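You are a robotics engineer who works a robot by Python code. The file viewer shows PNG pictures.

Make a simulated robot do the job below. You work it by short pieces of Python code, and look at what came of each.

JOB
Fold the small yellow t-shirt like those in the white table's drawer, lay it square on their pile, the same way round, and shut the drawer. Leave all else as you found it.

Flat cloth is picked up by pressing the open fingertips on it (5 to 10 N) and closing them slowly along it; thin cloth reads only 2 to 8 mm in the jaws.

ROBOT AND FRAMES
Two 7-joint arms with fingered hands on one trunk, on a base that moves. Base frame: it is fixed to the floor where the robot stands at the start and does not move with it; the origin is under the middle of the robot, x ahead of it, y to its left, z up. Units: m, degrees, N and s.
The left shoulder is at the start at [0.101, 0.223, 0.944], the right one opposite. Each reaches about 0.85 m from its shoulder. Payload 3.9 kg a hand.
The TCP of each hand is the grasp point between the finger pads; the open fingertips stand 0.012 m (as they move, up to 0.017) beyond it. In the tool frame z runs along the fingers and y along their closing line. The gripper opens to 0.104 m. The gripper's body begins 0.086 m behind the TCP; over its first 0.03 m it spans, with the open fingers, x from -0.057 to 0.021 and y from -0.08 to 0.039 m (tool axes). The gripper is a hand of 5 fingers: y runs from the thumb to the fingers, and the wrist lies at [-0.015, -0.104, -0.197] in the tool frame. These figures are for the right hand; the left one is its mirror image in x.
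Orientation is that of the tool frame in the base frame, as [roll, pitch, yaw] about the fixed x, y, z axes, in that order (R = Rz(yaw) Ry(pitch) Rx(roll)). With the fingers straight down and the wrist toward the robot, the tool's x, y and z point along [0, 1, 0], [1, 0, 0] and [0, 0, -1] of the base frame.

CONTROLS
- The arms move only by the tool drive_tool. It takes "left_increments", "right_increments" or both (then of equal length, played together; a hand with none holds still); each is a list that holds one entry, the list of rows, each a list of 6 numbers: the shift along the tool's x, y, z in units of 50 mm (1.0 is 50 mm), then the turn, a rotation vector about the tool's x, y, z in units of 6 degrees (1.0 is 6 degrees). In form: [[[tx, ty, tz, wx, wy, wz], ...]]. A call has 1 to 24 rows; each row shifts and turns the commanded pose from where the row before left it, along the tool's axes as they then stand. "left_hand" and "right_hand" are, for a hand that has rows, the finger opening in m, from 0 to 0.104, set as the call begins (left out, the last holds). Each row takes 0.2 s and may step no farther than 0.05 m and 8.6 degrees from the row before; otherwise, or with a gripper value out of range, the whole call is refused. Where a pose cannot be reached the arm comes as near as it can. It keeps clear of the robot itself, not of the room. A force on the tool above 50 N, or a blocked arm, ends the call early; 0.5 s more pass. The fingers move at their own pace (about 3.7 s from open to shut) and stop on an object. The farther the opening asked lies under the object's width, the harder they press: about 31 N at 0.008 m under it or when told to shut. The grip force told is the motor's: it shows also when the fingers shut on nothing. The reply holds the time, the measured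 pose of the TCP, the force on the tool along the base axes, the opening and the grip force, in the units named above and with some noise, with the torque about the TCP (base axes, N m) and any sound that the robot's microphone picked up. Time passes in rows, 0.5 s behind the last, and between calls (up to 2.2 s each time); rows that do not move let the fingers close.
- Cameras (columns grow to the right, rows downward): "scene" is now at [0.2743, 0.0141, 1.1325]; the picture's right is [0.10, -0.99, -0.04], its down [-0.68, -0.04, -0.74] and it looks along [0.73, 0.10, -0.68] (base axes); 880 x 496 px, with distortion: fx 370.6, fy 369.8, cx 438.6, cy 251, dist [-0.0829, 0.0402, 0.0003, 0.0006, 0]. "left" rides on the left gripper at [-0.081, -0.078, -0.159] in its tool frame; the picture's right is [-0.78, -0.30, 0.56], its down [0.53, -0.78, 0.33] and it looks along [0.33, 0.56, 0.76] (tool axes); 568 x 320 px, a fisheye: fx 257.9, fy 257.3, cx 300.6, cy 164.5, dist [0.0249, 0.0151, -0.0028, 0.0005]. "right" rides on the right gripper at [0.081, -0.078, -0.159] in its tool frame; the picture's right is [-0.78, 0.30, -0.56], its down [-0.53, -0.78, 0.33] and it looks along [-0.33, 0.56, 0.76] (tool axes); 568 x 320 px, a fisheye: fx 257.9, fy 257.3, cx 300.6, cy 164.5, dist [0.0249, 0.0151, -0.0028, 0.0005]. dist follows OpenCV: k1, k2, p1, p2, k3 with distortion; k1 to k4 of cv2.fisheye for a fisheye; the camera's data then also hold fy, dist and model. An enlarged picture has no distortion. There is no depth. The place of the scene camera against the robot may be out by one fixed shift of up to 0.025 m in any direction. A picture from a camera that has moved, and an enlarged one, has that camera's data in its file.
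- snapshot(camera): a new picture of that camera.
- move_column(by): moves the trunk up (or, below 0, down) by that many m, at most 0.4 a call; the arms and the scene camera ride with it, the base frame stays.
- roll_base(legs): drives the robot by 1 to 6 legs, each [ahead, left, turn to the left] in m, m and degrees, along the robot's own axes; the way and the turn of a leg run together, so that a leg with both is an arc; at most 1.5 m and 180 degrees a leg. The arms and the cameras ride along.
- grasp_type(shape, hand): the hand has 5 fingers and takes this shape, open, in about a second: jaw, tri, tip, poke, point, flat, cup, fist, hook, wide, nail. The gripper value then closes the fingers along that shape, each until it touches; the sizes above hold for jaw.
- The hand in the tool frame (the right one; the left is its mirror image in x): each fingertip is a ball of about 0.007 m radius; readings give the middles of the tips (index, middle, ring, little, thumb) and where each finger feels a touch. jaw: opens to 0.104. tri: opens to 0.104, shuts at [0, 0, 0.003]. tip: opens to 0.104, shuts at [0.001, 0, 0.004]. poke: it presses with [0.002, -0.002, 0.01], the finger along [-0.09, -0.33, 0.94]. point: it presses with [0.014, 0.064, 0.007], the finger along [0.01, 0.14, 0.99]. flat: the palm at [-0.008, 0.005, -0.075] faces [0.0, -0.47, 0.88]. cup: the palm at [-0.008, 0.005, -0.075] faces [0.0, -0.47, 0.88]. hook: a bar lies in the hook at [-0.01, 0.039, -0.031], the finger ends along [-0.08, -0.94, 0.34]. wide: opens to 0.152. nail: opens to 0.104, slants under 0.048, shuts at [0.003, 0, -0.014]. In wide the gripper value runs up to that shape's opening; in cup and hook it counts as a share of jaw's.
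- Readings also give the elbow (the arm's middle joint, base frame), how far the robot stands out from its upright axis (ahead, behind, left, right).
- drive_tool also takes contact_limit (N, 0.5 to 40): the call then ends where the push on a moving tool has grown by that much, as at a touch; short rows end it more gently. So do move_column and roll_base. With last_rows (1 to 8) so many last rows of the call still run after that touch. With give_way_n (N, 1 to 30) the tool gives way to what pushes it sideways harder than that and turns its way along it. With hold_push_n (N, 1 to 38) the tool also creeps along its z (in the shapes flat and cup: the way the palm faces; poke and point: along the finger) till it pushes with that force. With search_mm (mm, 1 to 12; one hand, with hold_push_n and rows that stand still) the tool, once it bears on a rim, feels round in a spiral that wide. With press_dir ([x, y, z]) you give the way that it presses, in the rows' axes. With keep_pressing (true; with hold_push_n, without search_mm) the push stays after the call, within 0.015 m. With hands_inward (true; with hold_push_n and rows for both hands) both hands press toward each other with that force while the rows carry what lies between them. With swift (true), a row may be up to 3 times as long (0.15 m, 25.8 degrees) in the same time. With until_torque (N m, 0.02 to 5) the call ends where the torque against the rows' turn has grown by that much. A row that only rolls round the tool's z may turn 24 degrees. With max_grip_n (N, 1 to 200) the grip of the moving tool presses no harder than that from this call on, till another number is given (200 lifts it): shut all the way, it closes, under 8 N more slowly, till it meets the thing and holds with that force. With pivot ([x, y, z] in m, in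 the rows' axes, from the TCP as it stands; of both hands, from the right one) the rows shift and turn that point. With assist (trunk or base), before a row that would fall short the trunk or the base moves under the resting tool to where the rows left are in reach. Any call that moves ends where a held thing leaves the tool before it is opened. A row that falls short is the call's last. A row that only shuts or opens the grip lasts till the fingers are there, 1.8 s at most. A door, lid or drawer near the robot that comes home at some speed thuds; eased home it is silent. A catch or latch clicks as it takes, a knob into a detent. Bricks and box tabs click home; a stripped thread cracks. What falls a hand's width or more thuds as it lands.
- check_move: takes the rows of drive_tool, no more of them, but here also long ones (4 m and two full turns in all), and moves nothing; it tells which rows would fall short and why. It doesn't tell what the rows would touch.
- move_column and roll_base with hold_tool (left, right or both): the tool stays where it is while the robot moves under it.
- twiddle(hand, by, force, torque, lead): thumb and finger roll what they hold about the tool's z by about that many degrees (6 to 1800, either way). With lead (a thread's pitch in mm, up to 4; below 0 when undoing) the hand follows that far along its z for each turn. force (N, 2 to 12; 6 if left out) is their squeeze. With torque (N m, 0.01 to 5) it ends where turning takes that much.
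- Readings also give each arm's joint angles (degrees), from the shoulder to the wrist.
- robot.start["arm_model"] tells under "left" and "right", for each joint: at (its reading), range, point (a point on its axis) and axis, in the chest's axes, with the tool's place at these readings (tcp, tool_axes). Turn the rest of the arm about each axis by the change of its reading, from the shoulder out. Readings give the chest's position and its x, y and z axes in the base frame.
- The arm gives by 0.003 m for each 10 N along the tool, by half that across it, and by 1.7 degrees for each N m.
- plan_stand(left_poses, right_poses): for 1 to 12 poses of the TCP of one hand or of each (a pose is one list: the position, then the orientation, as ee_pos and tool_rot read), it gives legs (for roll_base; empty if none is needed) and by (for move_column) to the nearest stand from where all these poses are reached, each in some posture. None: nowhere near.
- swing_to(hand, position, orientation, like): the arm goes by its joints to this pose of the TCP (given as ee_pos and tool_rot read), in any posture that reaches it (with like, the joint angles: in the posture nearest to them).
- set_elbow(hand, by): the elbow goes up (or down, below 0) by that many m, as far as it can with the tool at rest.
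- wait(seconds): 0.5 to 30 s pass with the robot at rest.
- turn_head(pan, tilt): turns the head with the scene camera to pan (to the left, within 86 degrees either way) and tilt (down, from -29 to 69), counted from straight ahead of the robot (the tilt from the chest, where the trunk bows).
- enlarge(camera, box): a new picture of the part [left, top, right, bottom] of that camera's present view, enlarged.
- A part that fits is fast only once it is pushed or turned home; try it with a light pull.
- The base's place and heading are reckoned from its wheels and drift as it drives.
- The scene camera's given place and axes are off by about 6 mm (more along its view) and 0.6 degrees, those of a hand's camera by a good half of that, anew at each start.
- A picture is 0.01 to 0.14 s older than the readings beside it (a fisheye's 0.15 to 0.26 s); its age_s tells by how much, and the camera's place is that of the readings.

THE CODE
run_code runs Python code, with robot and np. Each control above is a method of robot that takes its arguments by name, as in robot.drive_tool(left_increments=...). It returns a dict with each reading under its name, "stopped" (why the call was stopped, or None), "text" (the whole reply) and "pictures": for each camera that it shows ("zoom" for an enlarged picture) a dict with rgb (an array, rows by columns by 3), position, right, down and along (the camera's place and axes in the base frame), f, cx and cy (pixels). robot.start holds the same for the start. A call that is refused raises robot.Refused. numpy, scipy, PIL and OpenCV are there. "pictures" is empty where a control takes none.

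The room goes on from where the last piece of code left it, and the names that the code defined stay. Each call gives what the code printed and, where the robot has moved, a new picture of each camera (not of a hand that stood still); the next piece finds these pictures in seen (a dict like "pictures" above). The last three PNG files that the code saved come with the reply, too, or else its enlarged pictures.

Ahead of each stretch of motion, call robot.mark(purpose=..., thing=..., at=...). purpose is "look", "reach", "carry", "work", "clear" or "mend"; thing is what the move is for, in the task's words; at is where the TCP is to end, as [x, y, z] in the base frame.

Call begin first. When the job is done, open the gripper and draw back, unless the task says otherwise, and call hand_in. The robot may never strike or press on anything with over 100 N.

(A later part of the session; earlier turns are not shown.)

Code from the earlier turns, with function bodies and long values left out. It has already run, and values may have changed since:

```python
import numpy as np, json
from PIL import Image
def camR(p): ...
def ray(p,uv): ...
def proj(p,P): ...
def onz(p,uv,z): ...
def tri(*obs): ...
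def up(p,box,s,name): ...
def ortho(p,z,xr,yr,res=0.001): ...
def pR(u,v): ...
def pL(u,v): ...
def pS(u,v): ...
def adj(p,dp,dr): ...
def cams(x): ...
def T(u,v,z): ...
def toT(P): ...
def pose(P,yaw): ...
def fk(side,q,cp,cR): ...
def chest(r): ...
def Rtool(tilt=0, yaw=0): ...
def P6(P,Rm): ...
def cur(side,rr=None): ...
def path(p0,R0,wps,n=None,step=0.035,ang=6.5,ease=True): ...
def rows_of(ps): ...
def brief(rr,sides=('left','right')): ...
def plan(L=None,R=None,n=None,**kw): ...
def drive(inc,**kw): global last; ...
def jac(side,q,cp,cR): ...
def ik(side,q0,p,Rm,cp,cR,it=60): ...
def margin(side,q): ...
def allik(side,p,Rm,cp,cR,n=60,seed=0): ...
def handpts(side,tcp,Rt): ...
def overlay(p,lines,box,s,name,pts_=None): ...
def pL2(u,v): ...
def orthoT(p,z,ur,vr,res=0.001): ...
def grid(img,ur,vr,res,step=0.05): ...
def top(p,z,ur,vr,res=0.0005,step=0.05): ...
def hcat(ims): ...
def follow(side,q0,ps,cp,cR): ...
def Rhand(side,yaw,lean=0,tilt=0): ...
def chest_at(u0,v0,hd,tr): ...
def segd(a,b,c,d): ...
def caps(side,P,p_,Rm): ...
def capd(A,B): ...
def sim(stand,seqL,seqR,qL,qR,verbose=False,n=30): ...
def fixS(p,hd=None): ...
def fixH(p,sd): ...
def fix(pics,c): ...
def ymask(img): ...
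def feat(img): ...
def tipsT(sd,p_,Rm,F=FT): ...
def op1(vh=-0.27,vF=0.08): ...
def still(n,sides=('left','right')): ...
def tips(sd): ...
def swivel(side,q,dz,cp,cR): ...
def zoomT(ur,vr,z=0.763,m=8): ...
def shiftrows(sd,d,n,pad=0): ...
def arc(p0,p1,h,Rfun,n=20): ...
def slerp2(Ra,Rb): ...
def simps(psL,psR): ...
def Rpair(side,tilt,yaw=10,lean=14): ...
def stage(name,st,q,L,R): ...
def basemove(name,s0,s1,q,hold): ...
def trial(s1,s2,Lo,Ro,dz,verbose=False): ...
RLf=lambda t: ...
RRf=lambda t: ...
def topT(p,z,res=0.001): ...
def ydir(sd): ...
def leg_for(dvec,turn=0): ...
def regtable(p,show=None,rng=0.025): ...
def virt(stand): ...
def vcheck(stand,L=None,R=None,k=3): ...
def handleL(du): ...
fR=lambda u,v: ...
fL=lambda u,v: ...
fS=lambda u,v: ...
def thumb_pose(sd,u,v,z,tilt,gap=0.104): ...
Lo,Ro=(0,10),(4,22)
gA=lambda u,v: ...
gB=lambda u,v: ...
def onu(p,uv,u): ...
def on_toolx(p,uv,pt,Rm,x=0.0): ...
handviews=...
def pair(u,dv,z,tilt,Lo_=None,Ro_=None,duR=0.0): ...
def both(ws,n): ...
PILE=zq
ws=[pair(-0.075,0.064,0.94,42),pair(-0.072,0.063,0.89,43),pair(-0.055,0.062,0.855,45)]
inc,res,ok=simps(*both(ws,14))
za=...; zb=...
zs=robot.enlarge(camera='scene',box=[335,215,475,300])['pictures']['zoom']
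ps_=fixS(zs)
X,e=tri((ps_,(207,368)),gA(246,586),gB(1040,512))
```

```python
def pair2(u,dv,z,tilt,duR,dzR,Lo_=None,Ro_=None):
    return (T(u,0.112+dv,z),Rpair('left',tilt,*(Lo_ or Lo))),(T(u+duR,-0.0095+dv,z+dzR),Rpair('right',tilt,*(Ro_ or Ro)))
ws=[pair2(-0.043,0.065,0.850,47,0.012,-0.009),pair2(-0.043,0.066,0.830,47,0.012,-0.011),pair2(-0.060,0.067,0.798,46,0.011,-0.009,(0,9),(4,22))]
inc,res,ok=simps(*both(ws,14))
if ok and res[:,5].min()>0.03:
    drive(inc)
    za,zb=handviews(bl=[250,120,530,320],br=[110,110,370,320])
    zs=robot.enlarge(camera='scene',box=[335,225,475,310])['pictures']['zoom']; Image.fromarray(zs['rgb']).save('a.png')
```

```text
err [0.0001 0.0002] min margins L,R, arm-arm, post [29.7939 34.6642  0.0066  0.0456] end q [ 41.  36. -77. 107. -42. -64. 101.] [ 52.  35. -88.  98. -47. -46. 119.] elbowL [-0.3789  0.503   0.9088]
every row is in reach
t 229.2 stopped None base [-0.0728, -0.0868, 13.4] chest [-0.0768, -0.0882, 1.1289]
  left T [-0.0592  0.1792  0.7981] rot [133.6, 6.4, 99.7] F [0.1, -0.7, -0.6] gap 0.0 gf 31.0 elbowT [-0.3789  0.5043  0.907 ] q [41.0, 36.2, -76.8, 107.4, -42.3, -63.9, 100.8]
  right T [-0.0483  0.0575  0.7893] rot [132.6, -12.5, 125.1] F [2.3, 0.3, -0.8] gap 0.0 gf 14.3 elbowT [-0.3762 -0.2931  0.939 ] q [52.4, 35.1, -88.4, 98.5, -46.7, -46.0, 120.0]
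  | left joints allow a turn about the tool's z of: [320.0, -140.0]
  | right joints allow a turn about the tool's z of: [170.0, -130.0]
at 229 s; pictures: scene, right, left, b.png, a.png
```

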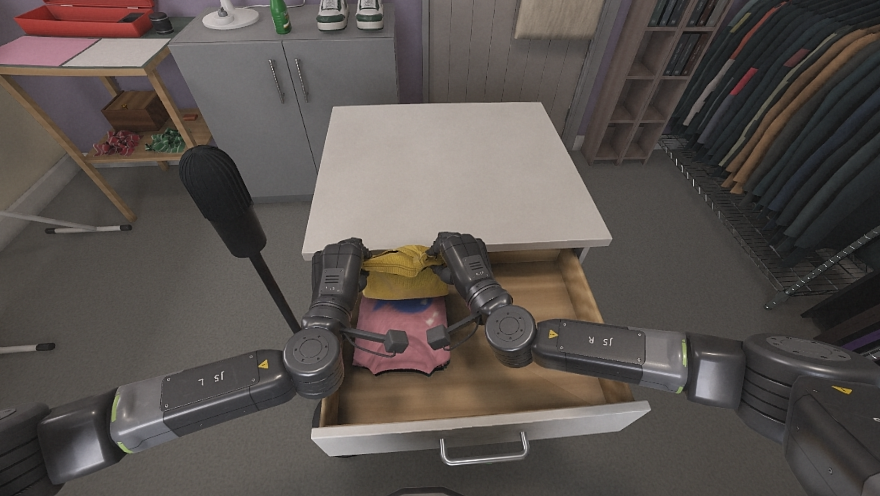

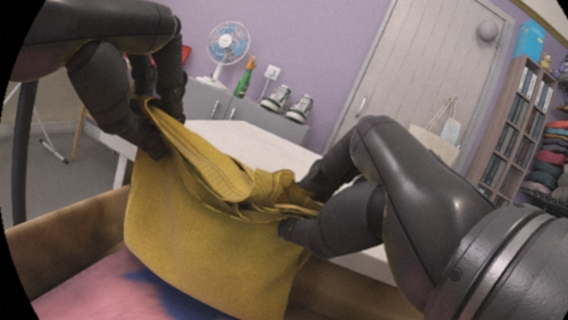

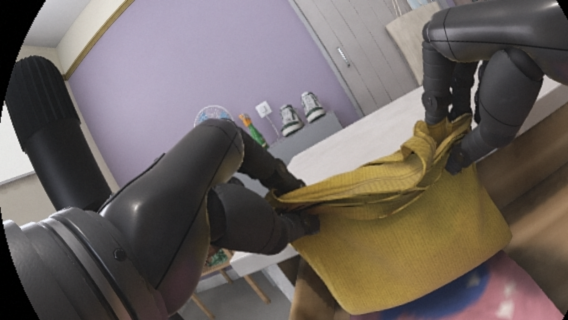

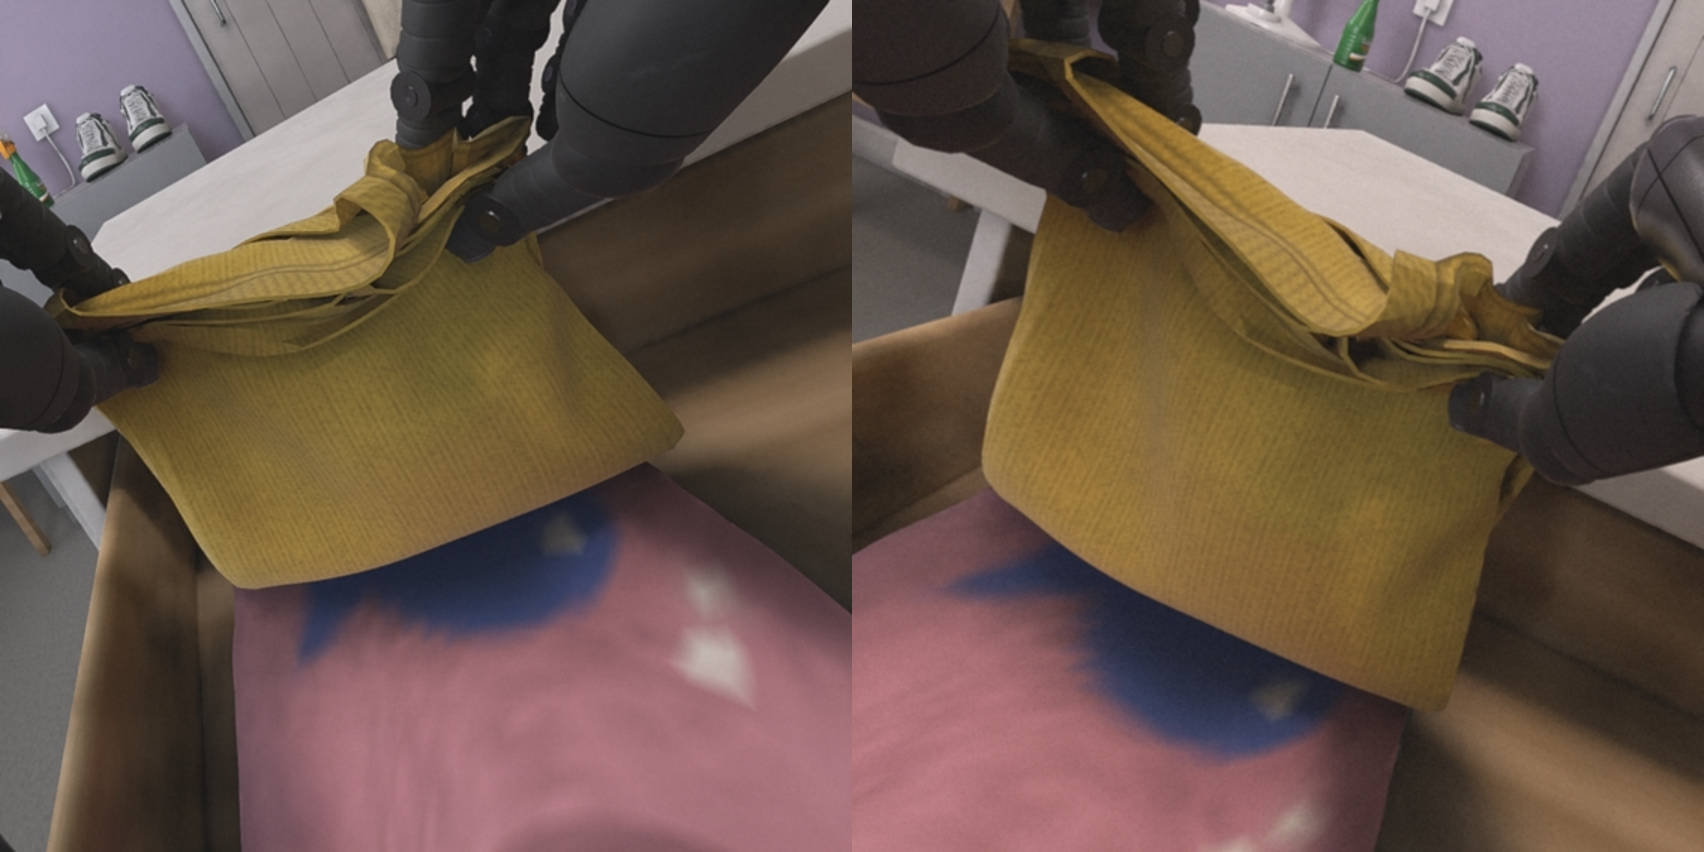

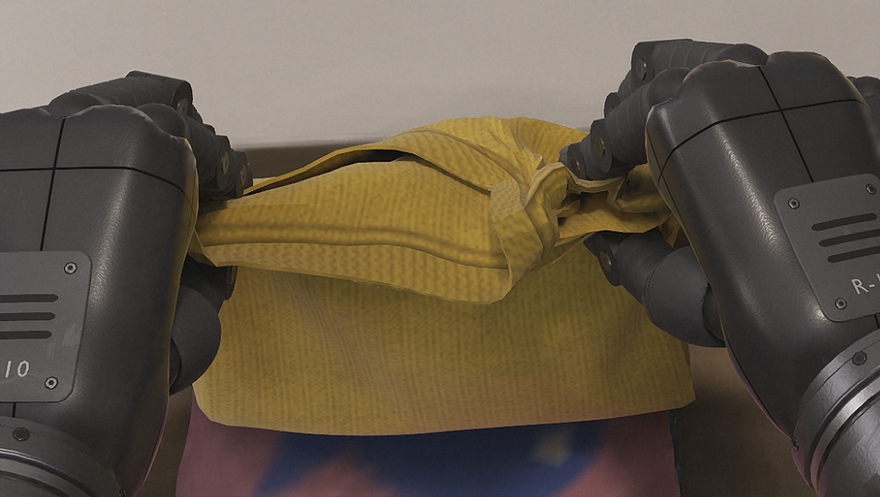

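```python
ws=[pair2(-0.102,0.070,0.757,42,0.009,-0.005,(0,7),(5,23)),pair2(-0.135,0.071,0.718,35,0.007,-0.002,(1,5),(7,23))]
psL,psR=both(ws,13)
inc,res,ok=simps(psL,psR)
if ok and res[:,5].min()>0.03:
    drive(inc)
    za,zb=handviews(bl=[250,120,530,320],br=[110,110,370,320])
    ur,vr=(-0.26,0.08),(-0.02,0.29)
    zq=zoomT(ur,vr,0.67); hcat([top(fixS(zq),0.672,ur,vr,0.0005),top(fixS(PILE),0.656,ur,vr,0.0005)]).save('a.png')
```

```text
err [0.0001 0.0001] min margins L,R, arm-arm, post [34.7202 41.2903  0.0039  0.052 ] end q [ 34.  36. -81. 109. -40. -70.  98.] [ 47.  37. -93. 103. -42. -46. 118.] elbowL [-0.4097  0.5021  0.8852]
every row is in reach
t 232.6 stopped None base [-0.0728, -0.0868, 13.4] chest [-0.0775, -0.0885, 1.1297]
  left T [-0.1356  0.1826  0.7182] rot [144.6, 3.3, 102.3] F [0.3, -0.9, -0.5] gap 0.0 gf 31.2 elbowT [-0.4086  0.5025  0.886 ] q [33.7, 35.6, -81.4, 109.3, -40.1, -70.7, 98.0]
  right T [-0.1288  0.062   0.7152] rot [144.1, -14.6, 125.2] F [1.6, 0.8, -0.7] gap 0.0 gf 13.8 elbowT [-0.4031 -0.303   0.924 ] q [46.4, 37.3, -92.8, 102.9, -42.3, -46.6, 117.0]
  | left joints allow a turn about the tool's z of: [120.0, -120.0]
  | right joints allow a turn about the tool's z of: [170.0, -120.0]
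at 233 s; pictures: scene, right, left, b.png, a.png
```

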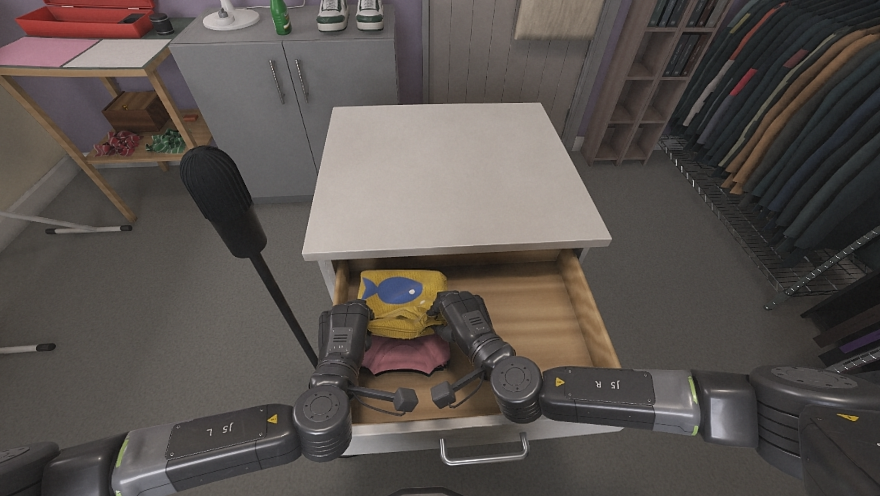

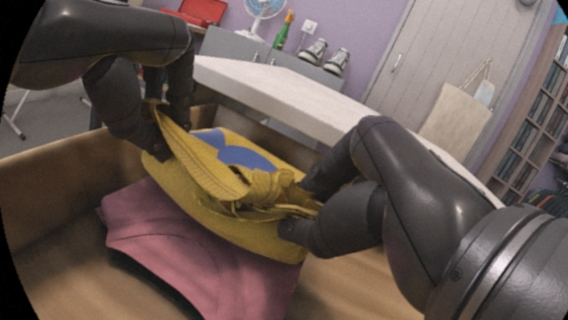

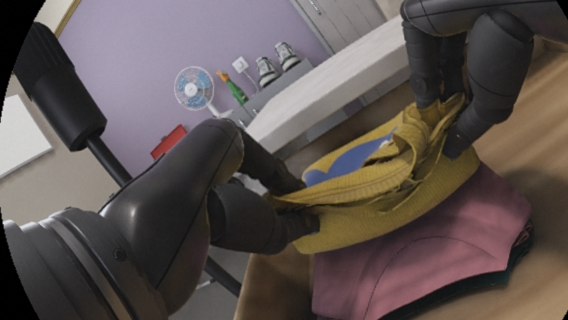

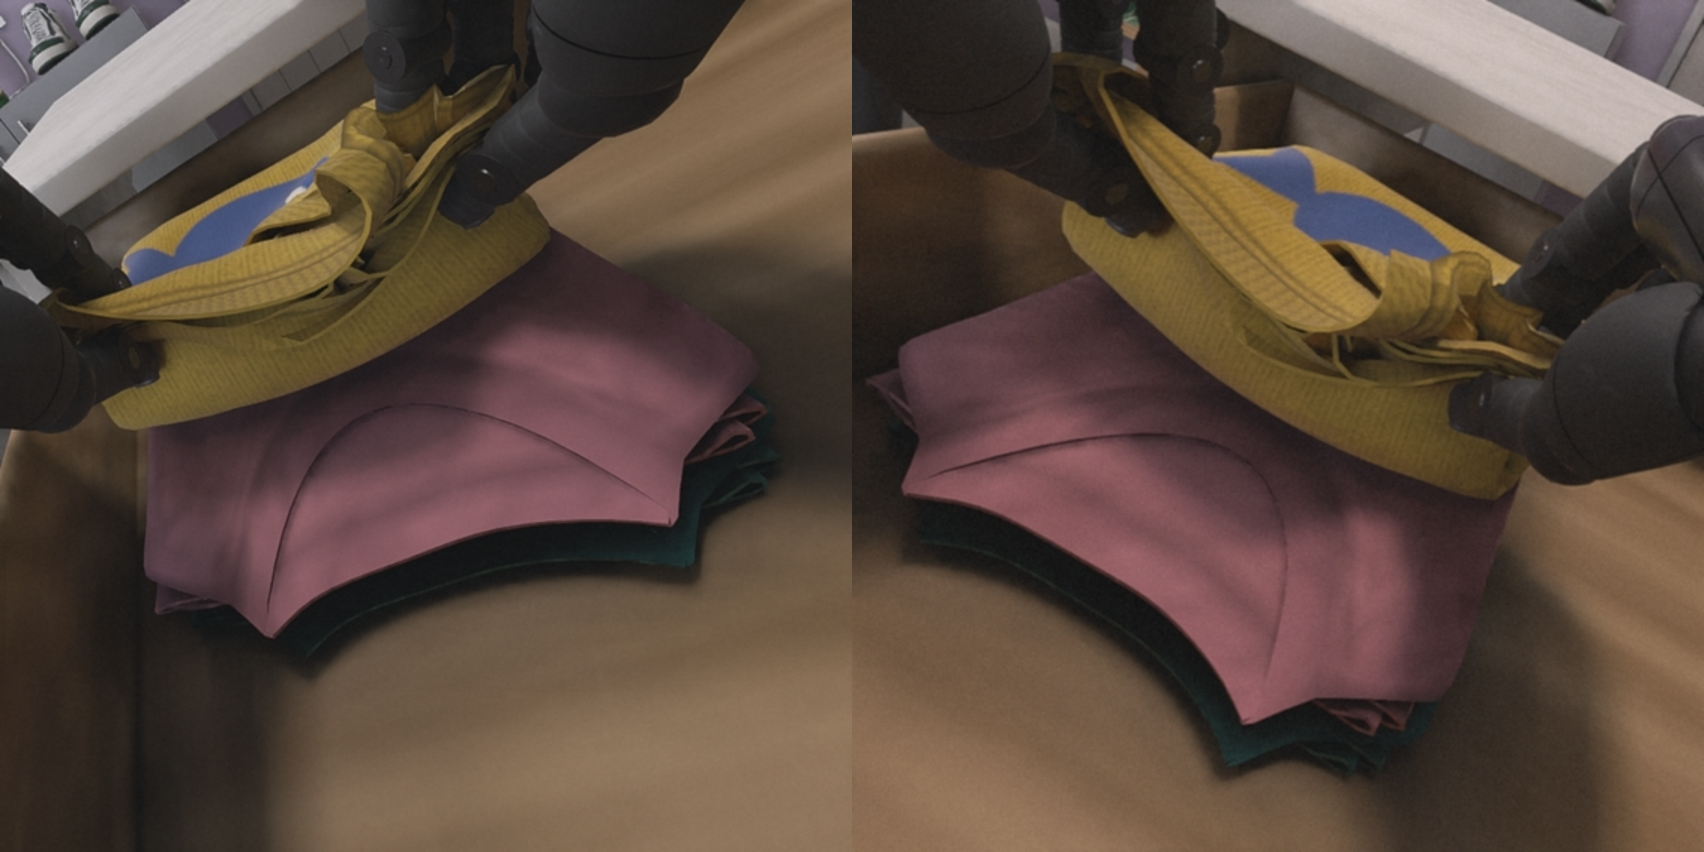

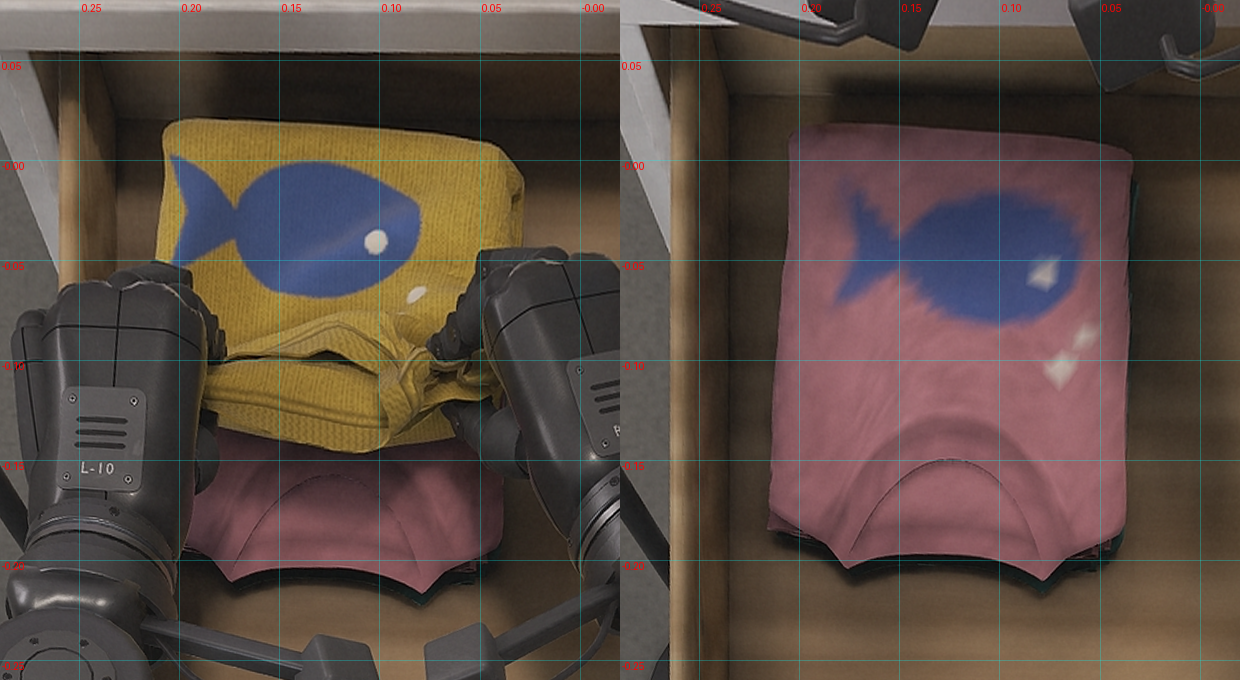

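```python
ws=[pair2(-0.152,0.070,0.705,33,0.004,-0.001,(1,4),(7,23)),pair2(-0.166,0.069,0.690,32,0.002,-0.001,(1,3),(7,23))]
psL,psR=both(ws,6)
inc,res,ok=simps(psL,psR)
if ok:
    drive(inc,contact_limit=5)
    print(tips('left'))
    za,zb=handviews(bl=[250,120,530,320],br=[110,110,370,320])
    zq=zoomT(ur,vr,0.67); hcat([top(fixS(zq),0.675,ur,vr,0.0005),top(fixS(PILE),0.656,ur,vr,0.0005)]).save('a.png')
```

```text
err [0.0001 0.0001] min margins L,R, arm-arm, post [34.6514 39.9572 -0.0007  0.1042] end q [ 31.  34. -83. 108. -40. -74.  98.] [ 43.  38. -94. 104. -44. -48. 119.] elbowL [-0.4214  0.4951  0.8752]
every row is in reach
t 235.6 stopped None base [-0.0728, -0.0868, 13.4] chest [-0.0775, -0.0886, 1.1288]
  left T [-0.1659  0.1808  0.6907] rot [148.1, 2.2, 104.1] F [0.3, -0.6, 0.7] gap 0.0 gf 30.7 elbowT [-0.419   0.4951  0.875 ] q [31.0, 34.1, -83.3, 109.0, -40.2, -74.5, 97.8]
  right T [-0.1635  0.0588  0.6893] rot [146.8, -15.8, 124.4] F [2.1, 1.5, 0.6] gap 0.0 gf 13.8 elbowT [-0.4178 -0.3071  0.915 ] q [43.1, 38.4, -94.5, 104.3, -44.5, -48.1, 119.0]
  | left joints allow a turn about the tool's z of: [120.0, -120.0]
  | right joints allow a turn about the tool's z of: [160.0, -120.0]
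[[-0.1586  0.1742  0.6909]
 [-0.159   0.1859  0.6891]
 [-0.1646  0.2084  0.6892]
 [-0.1692  0.2242  0.7003]
 [-0.1731  0.1791  0.6816]]
at 239 s; pictures: scene, right, left, b.png, a.png
```

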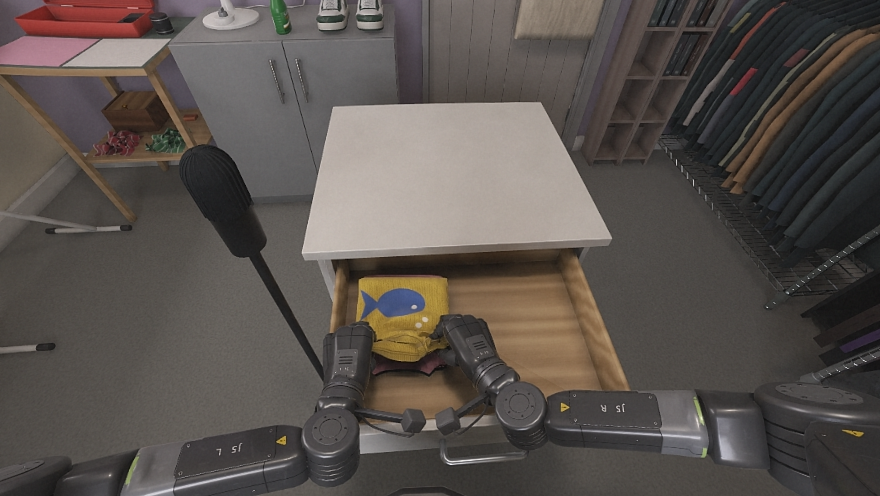

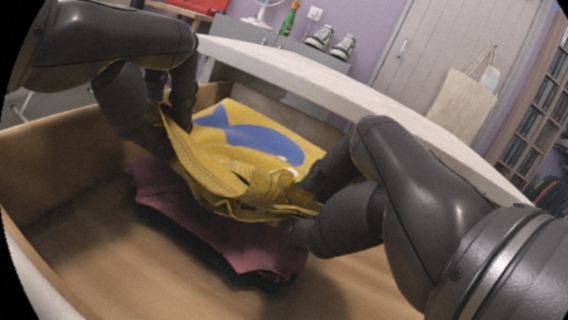

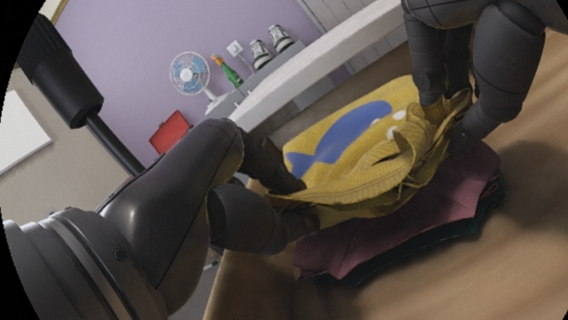

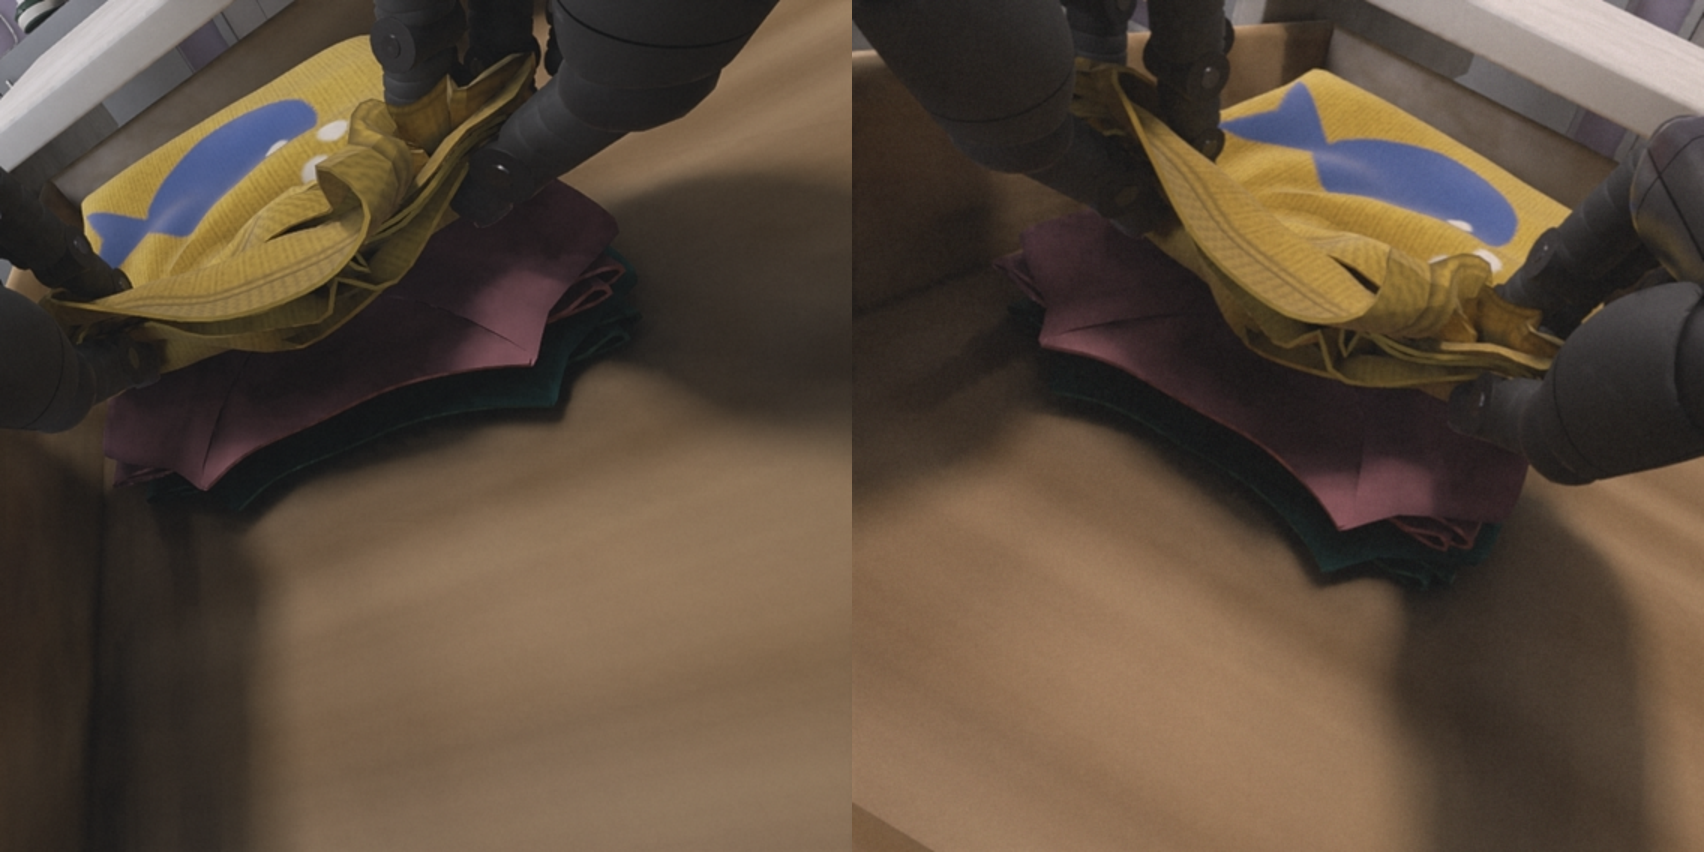

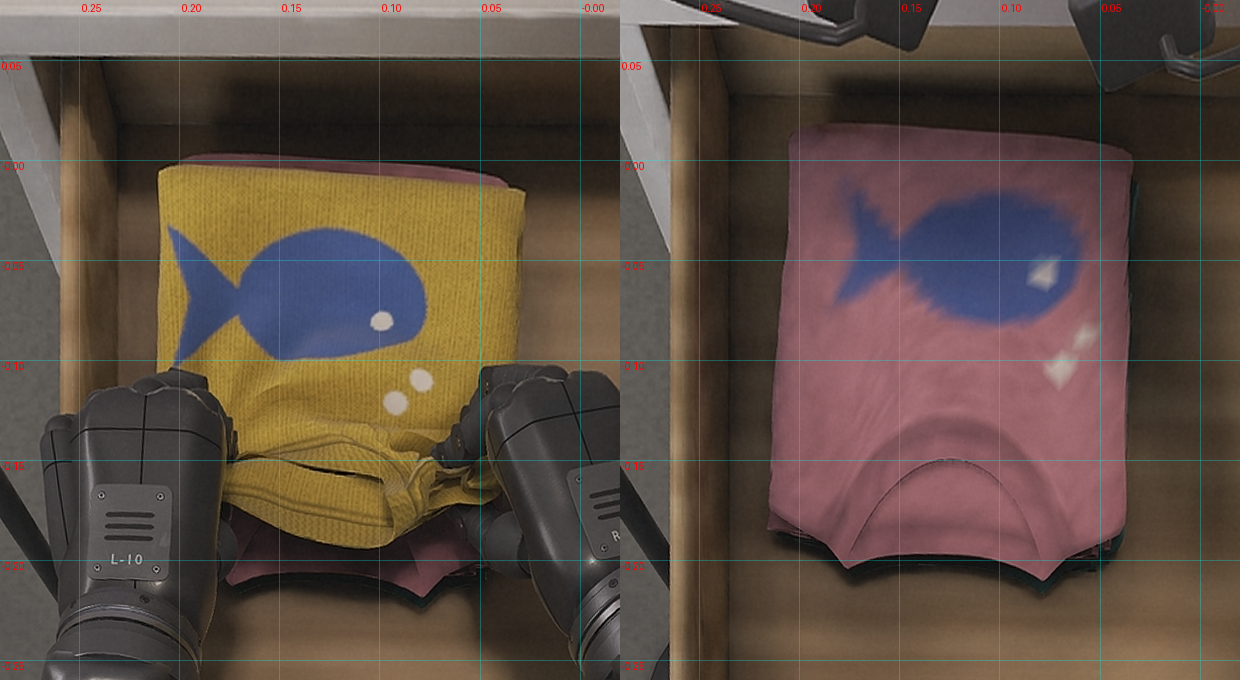

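```python
ws=[pair2(-0.151,0.0695,0.686,32,0.002,-0.001,(1,3),(7,23))]
psL,psR=both(ws,5)
drive({'left_increments':[rows_of(psL)],'right_increments':[rows_of(psR)]},contact_limit=5)
zq=zoomT(ur,vr,0.67); hcat([top(fixS(zq),0.675,ur,vr,0.0005),top(fixS(PILE),0.656,ur,vr,0.0005)]).save('a.png')
```

```text
t 240.7 stopped None base [-0.0729, -0.0868, 13.4] chest [-0.0782, -0.0888, 1.1288]
  left T [-0.1526  0.1815  0.6868] rot [148.0, 2.0, 103.7] F [-1.6, -1.5, 1.7] gap 0.0 gf 31.7 elbowT [-0.4145  0.4928  0.876 ] q [31.9, 33.8, -82.5, 106.6, -39.4, -72.1, 98.0]
  right T [-0.1498  0.0604  0.6857] rot [146.7, -15.9, 125.0] F [0.9, 1.0, 1.4] gap 0.0 gf 24.3 elbowT [-0.4132 -0.3021  0.9141] q [43.8, 37.4, -93.7, 101.3, -44.3, -45.5, 119.8]
  | left joints allow a turn about the tool's z of: [120.0, -120.0]
  | right joints allow a turn about the tool's z of: [170.0, -120.0]
at 242 s; pictures: scene, right, left, a.png
```

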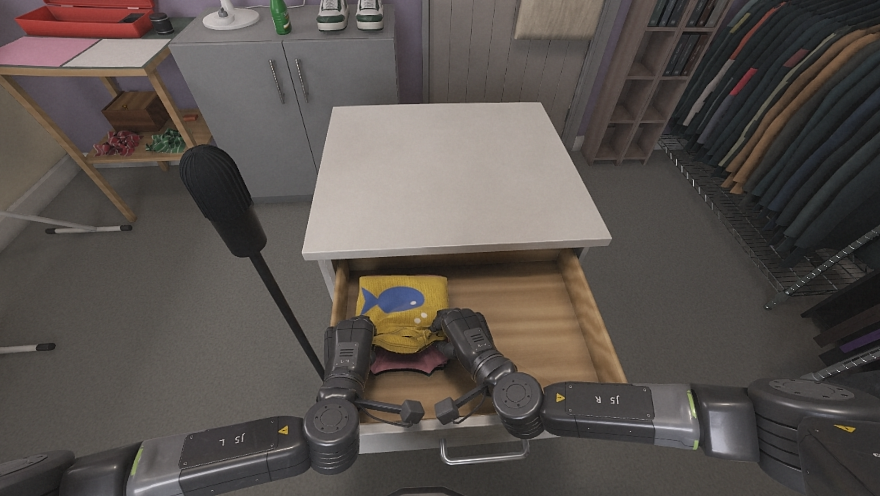

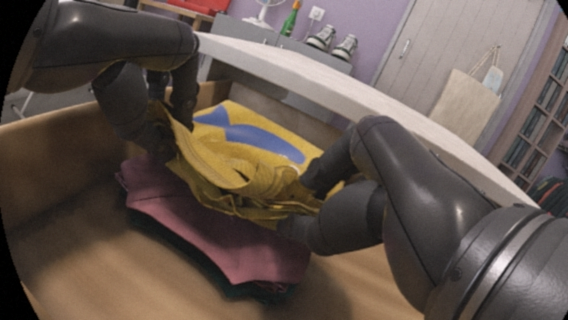

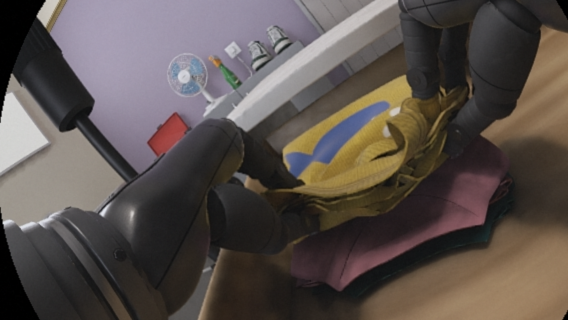

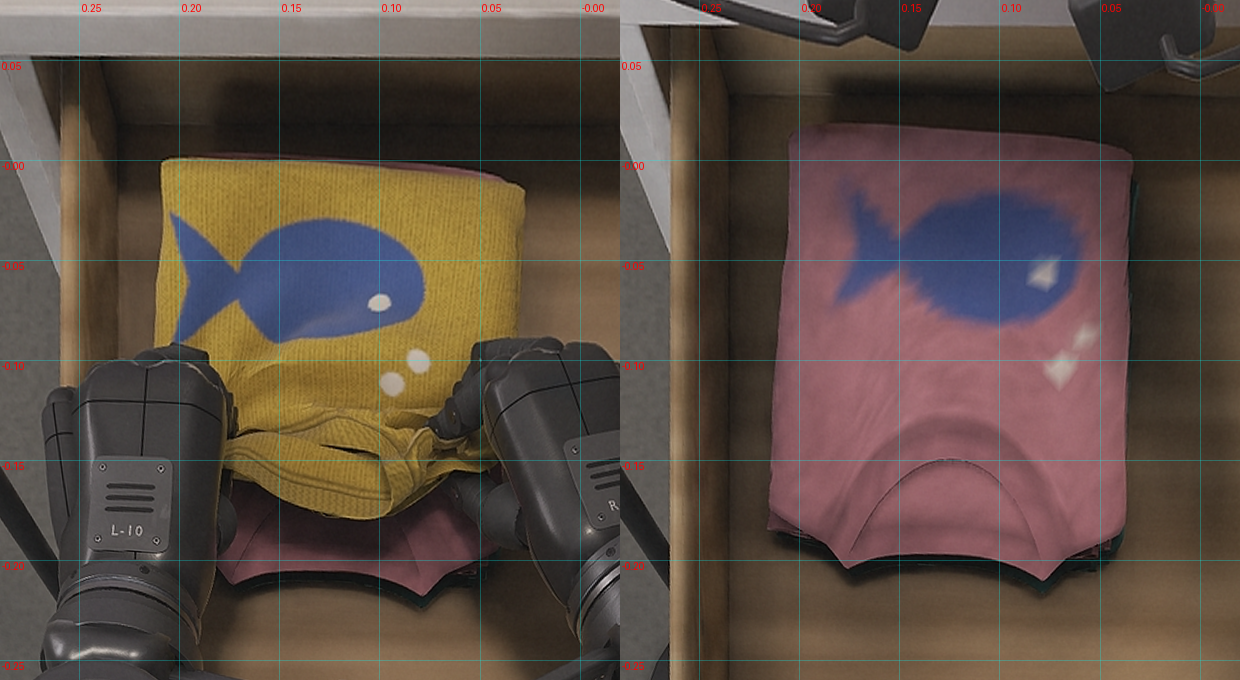

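```python
z=zoomT(ur,vr,0.67)
Image.fromarray(z['rgb']).save('a.png')
hcat([top(fixS(z),0.675,ur,vr),top(fixS(PILE),0.656,ur,vr)]).save('c.png')
za,zb=handviews()
print(toT(cur('left')[0]),toT(cur('right')[0]))
for sd in ('left','right'): print(sd,[np.round(toT(t),3) for t in tips(sd)])
```

```text
[-0.1526  0.1815  0.6868] [-0.1498  0.0604  0.6857]
left [array([-0.596,  0.385,  0.687]), array([-0.593,  0.396,  0.685]), array([-0.592,  0.419,  0.685]), array([-0.592,  0.436,  0.697]), array([-0.609,  0.394,  0.678])]
right [array([-0.627,  0.285,  0.686]), array([-0.625,  0.267,  0.682]), array([-0.631,  0.25 ,  0.678]), array([-0.636,  0.233,  0.685]), array([-0.642,  0.28 ,  0.673])]
at 246 s; pictures: a.png, c.png, b.png
```

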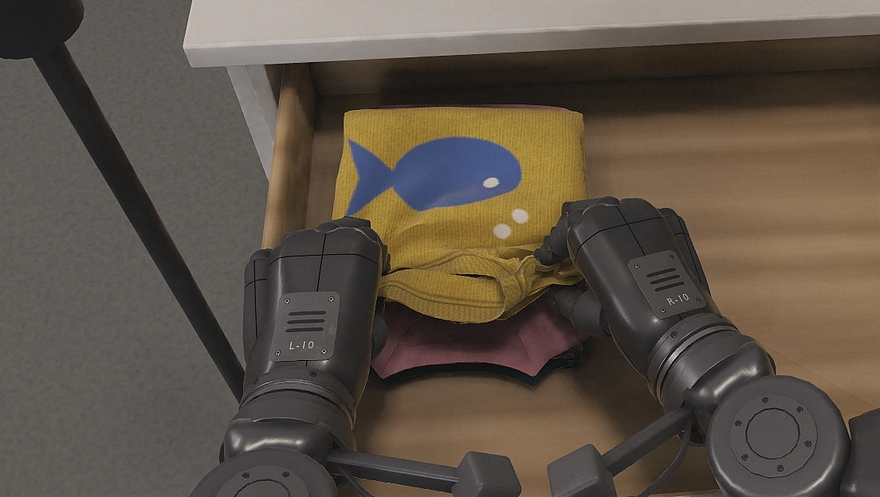

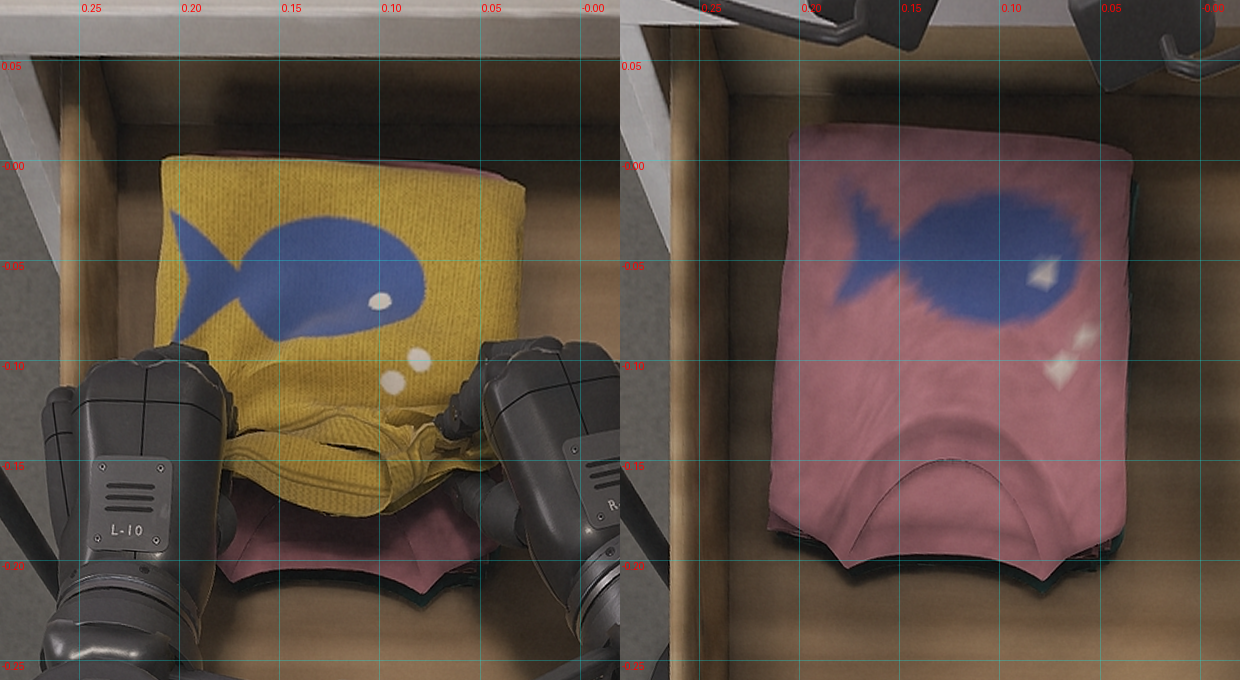

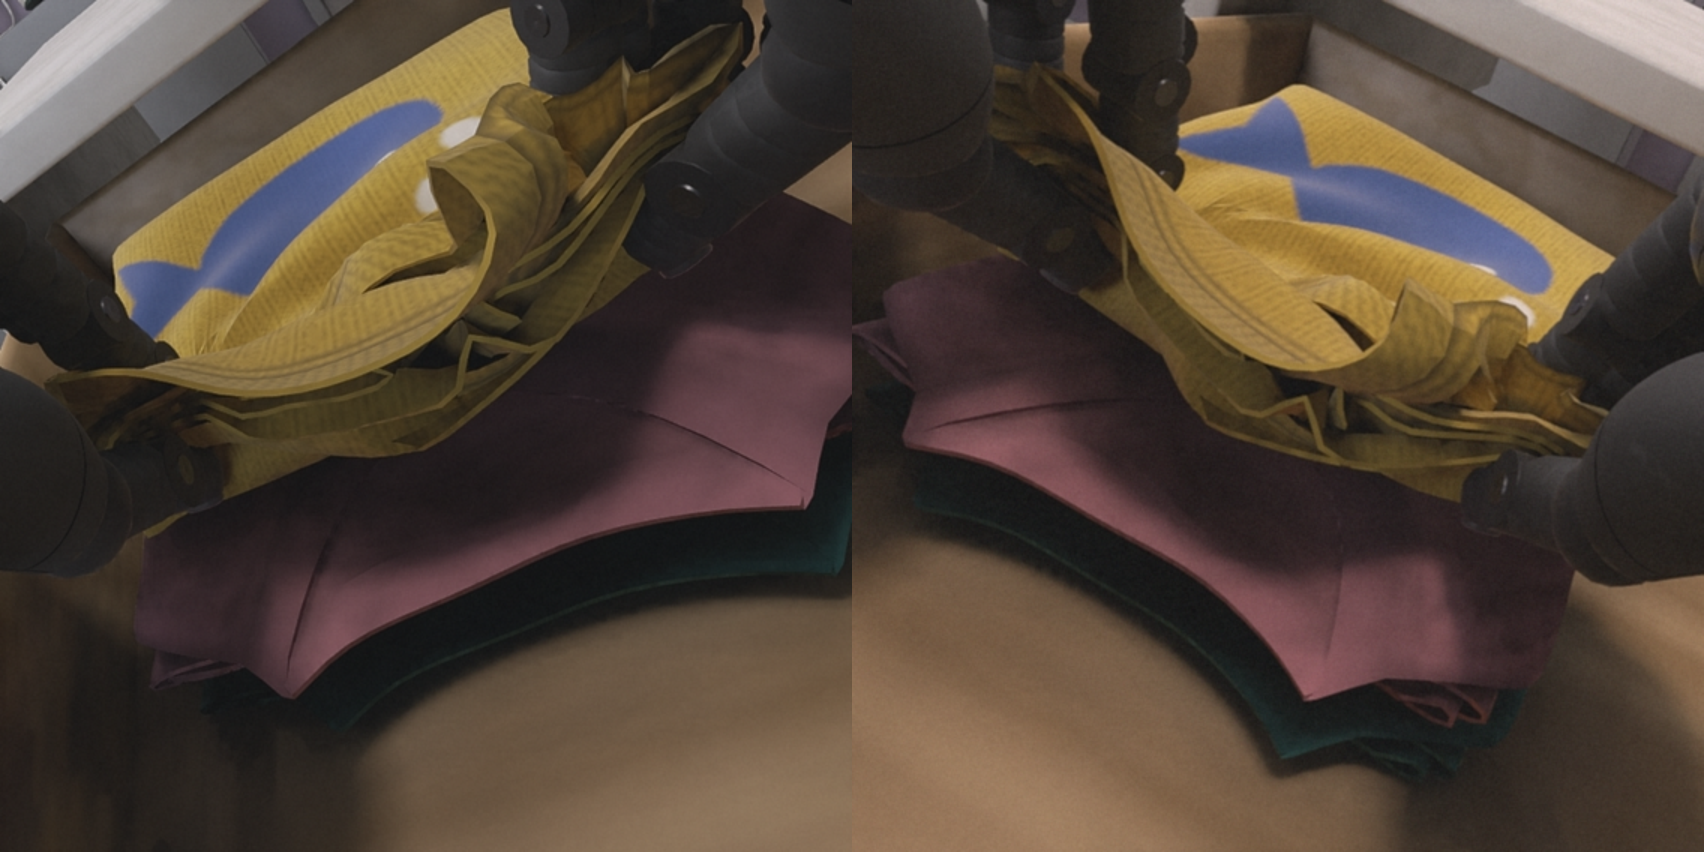

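```python
def PL(u,v,z,t,y=1,l=3): return (T(u,v,z),Rpair('left',t,y,l))
def PR(u,v,z,t,y=7,l=23): return (T(u,v,z),Rpair('right',t,y,l))
w1=[(PL(-0.163,0.1815,0.688,32),PR(-0.162,0.058,0.687,32))]
psL,psR=both(w1,3)
inc1,res,ok=simps(psL,psR)
# preview of the retreat
wsL=[PL(-0.163,0.1815,0.694,31),PL(-0.185,0.1815,0.699,27),PL(-0.222,0.183,0.707,20),PL(-0.24,0.195,0.755,18),PL(-0.245,0.225,0.80,18)]
wsR=[PR(-0.162,0.058,0.693,31),PR(-0.185,0.057,0.698,27),PR(-0.222,0.054,0.706,20),PR(-0.24,0.03,0.755,20,7,18),PR(-0.25,-0.02,0.80,24,8,12)]
a=path(*psL[-1],wsL,n=14); b=path(*psR[-1],wsR,n=14)
inc,res,ok=simps(psL+a[1:],psR+b[1:])
print(res.round(3))
def bodypts(p,R,sd):
    s=1 if sd=='right' else -1
    pts=[[s*x,y,zz] for x in (-0.057,0.021) for y in (-0.06,0.039) for zz in (-0.086,-0.116)]+[[s*0.081,-0.098,-0.159],[-s*0.015,-0.15,-0.197],[0,-0.055,-0.05]]
    return np.array([toT(p+R@np.array(q)) for q in pts])
for (pl,Rl),(pr,Rr) in zip(a,b):
    o=[]
    for p,R,sd in ((pl,Rl,'left'),(pr,Rr,'right')):
        B=bodypts(p,R,sd)
        du=np.maximum(0,np.maximum(B[:,0]+0.305,-0.326-B[:,0])); dz=np.maximum(0,B[:,2]-0.733)
        o.append(np.hypot(du,dz).min())
        if sd=='left':
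            dv=np.maximum(0,0.241-B[:,1]); dz=np.maximum(0,B[:,2]-0.72); o.append(np.hypot(dv,dz).min())
    print(toT(pl).round(3),np.round(o,3))
```

```text
err [0. 0.] min margins L,R, arm-arm, post [36.2229 40.8166  0.0004  0.1298] end q [ 31.  34. -83. 108. -40. -73.  98.] [ 43.  38. -94. 103. -44. -47. 119.] elbowL [-0.4204  0.4947  0.8751]
every row is in reach
err [0.     0.0002] min margins L,R, arm-arm, post [1.9553 3.6864 0.0004 0.1135] end q [ 34.  47. -76. 142. -15. -91.  82.] [ 52.  58. -98. 140. -21. -68.  97.] elbowL [-0.4257  0.5525  0.92  ]
every row is in reach
[[ 0.     0.    37.703 43.081  0.     0.13 ]
 [ 0.     0.    37.254 42.395  0.001  0.131]
 [ 0.     0.    36.657 41.481  0.001  0.133]
 [ 0.     0.    36.223 40.817  0.001  0.134]
 [ 0.     0.    34.131 38.599  0.002  0.129]
 [ 0.     0.    31.921 35.955  0.002  0.131]
 [ 0.     0.    29.406 33.052  0.003  0.135]
 [ 0.     0.    26.808 29.944  0.004  0.14 ]
 [ 0.     0.    24.092 26.903  0.006  0.145]
 [ 0.     0.    21.589 24.047  0.009  0.147]
 [ 0.     0.    18.508 20.091  0.014  0.143]
 [ 0.     0.    14.927 16.031  0.021  0.138]
 [ 0.     0.    11.729 12.909  0.029  0.133]
 [ 0.     0.     9.232 10.379  0.039  0.13 ]
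 [ 0.     0.     7.019  8.231  0.051  0.126]
 [ 0.     0.     5.099  6.438  0.064  0.122]
 [ 0.     0.     3.435  4.949  0.078  0.117]
 [ 0.     0.     1.955  3.686  0.091  0.113]]
[-0.163  0.182  0.688] [0.036 0.007 0.041]
[-0.164  0.181  0.695] [0.044 0.017 0.048]
[-0.174  0.181  0.697] [0.038 0.022 0.039]
[-0.187  0.182  0.699] [0.03  0.027 0.031]
[-0.2    0.182  0.702] [0.026 0.033 0.028]
[-0.215  0.182  0.704] [0.021 0.039 0.02 ]
[-0.225  0.184  0.709] [0.013 0.047 0.014]
[-0.231  0.187  0.721] [0.018 0.059 0.022]
[-0.236  0.191  0.738] [0.034 0.067 0.039]
[-0.239  0.194  0.753] [0.05  0.077 0.052]
[-0.242  0.199  0.765] [0.062 0.085 0.062]
[-0.244  0.205  0.775] [0.073 0.092 0.071]
[-0.245  0.212  0.784] [0.082 0.098 0.078]
[-0.245  0.218  0.793] [0.09  0.105 0.085]
[-0.245  0.225  0.8  ] [0.098 0.111 0.09 ]
at 246 s; pictures: scene
```

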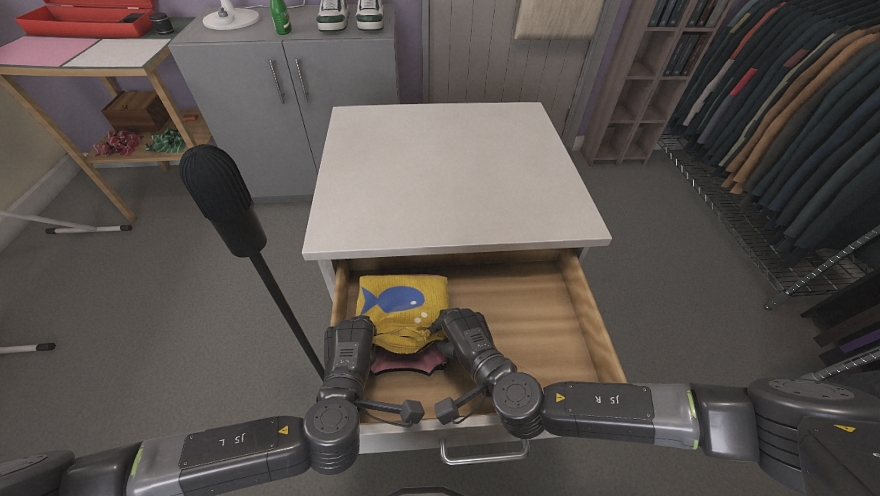

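```python
robot.mark(purpose='carry',thing='yellow t-shirt (lay the collar end down on the pile)',at=[float(x) for x in psR[-1][0]])
drive(inc1)
wsL=[PL(-0.164,0.1815,0.695,31),PL(-0.185,0.1815,0.699,27),PL(-0.218,0.183,0.708,20),PL(-0.235,0.195,0.745,18),PL(-0.24,0.218,0.772,18)]
wsR=[PR(-0.163,0.058,0.694,31),PR(-0.185,0.057,0.698,27),PR(-0.218,0.054,0.707,20),PR(-0.235,0.03,0.745,20,7,19),PR(-0.243,-0.005,0.772,22,8,15)]
a0=path(*cur('left'),wsL[:1],n=5,ease=False); b0=path(*cur('right'),wsR[:1],n=5,ease=False)
a=path(*a0[-1],wsL[1:],n=13); b=path(*b0[-1],wsR[1:],n=13)
inc,res,ok=simps(a0+a[1:],b0+b[1:])
if ok:
    robot.mark(purpose='clear',thing='yellow t-shirt',at=[float(x) for x in b[-1][0]])
    drive(inc,left_hand=0.032,right_hand=0.032)
z=zoomT(ur,vr,0.67)
Image.fromarray(z['rgb']).save('a.png')
hcat([top(fixS(z),0.675,ur,vr),top(fixS(PILE),0.656,ur,vr)]).save('c.png')
```

```text
t 246.6 stopped None base [-0.0728, -0.0868, 13.4] chest [-0.0774, -0.0887, 1.1287]
  left T [-0.1616  0.1819  0.6874] rot [147.9, 2.0, 103.7] F [0.8, -0.6, 0.9] gap 0.0 gf 31.1 elbowT [-0.419   0.4951  0.874 ] q [30.9, 34.2, -82.8, 108.0, -40.5, -73.1, 97.9]
  right T [-0.1611  0.058   0.6864] rot [147.2, -16.0, 124.3] F [2.4, 0.9, 0.6] gap 0.0 gf 13.4 elbowT [-0.4188 -0.3068  0.913 ] q [42.7, 38.3, -93.7, 103.5, -44.2, -47.2, 118.8]
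  | left joints allow a turn about the tool's z of: [120.0, -120.0]
  | right joints allow a turn about the tool's z of: [160.0, -120.0]
err [0.0002 0.0001] min margins L,R, arm-arm, post [6.9396 9.313  0.0013 0.1165] end q [ 32.  45. -78. 137. -19. -88.  84.] [ 51.  55. -98. 135. -21. -63. 100.] elbowL [-0.4288  0.5463  0.9113]
every row is in reach
t 252.0 stopped None base [-0.0728, -0.0868, 13.4] chest [-0.078, -0.0889, 1.1292]
  left T [-0.2397  0.2172  0.7709] rot [162.1, 2.5, 104.2] F [-0.1, -0.5, -0.3] gap 0.0329 gf 0.0 elbowT [-0.4261  0.5461  0.911 ] q [32.3, 44.9, -78.4, 137.0, -18.6, -87.9, 84.2]
  right T [-0.2436 -0.0044  0.7716] rot [157.8, -10.8, 119.3] F [1.0, 1.0, -0.5] gap 0.0327 gf 0.0 elbowT [-0.4427 -0.3748  0.983 ] q [50.6, 54.9, -98.3, 134.9, -21.6, -63.0, 99.6]
  | left joints allow a turn about the tool's z of: [100.0, -70.0]
  | right joints allow a turn about the tool's z of: [90.0, -320.0]
at 252 s; pictures: scene, right, left, a.png, c.png
```

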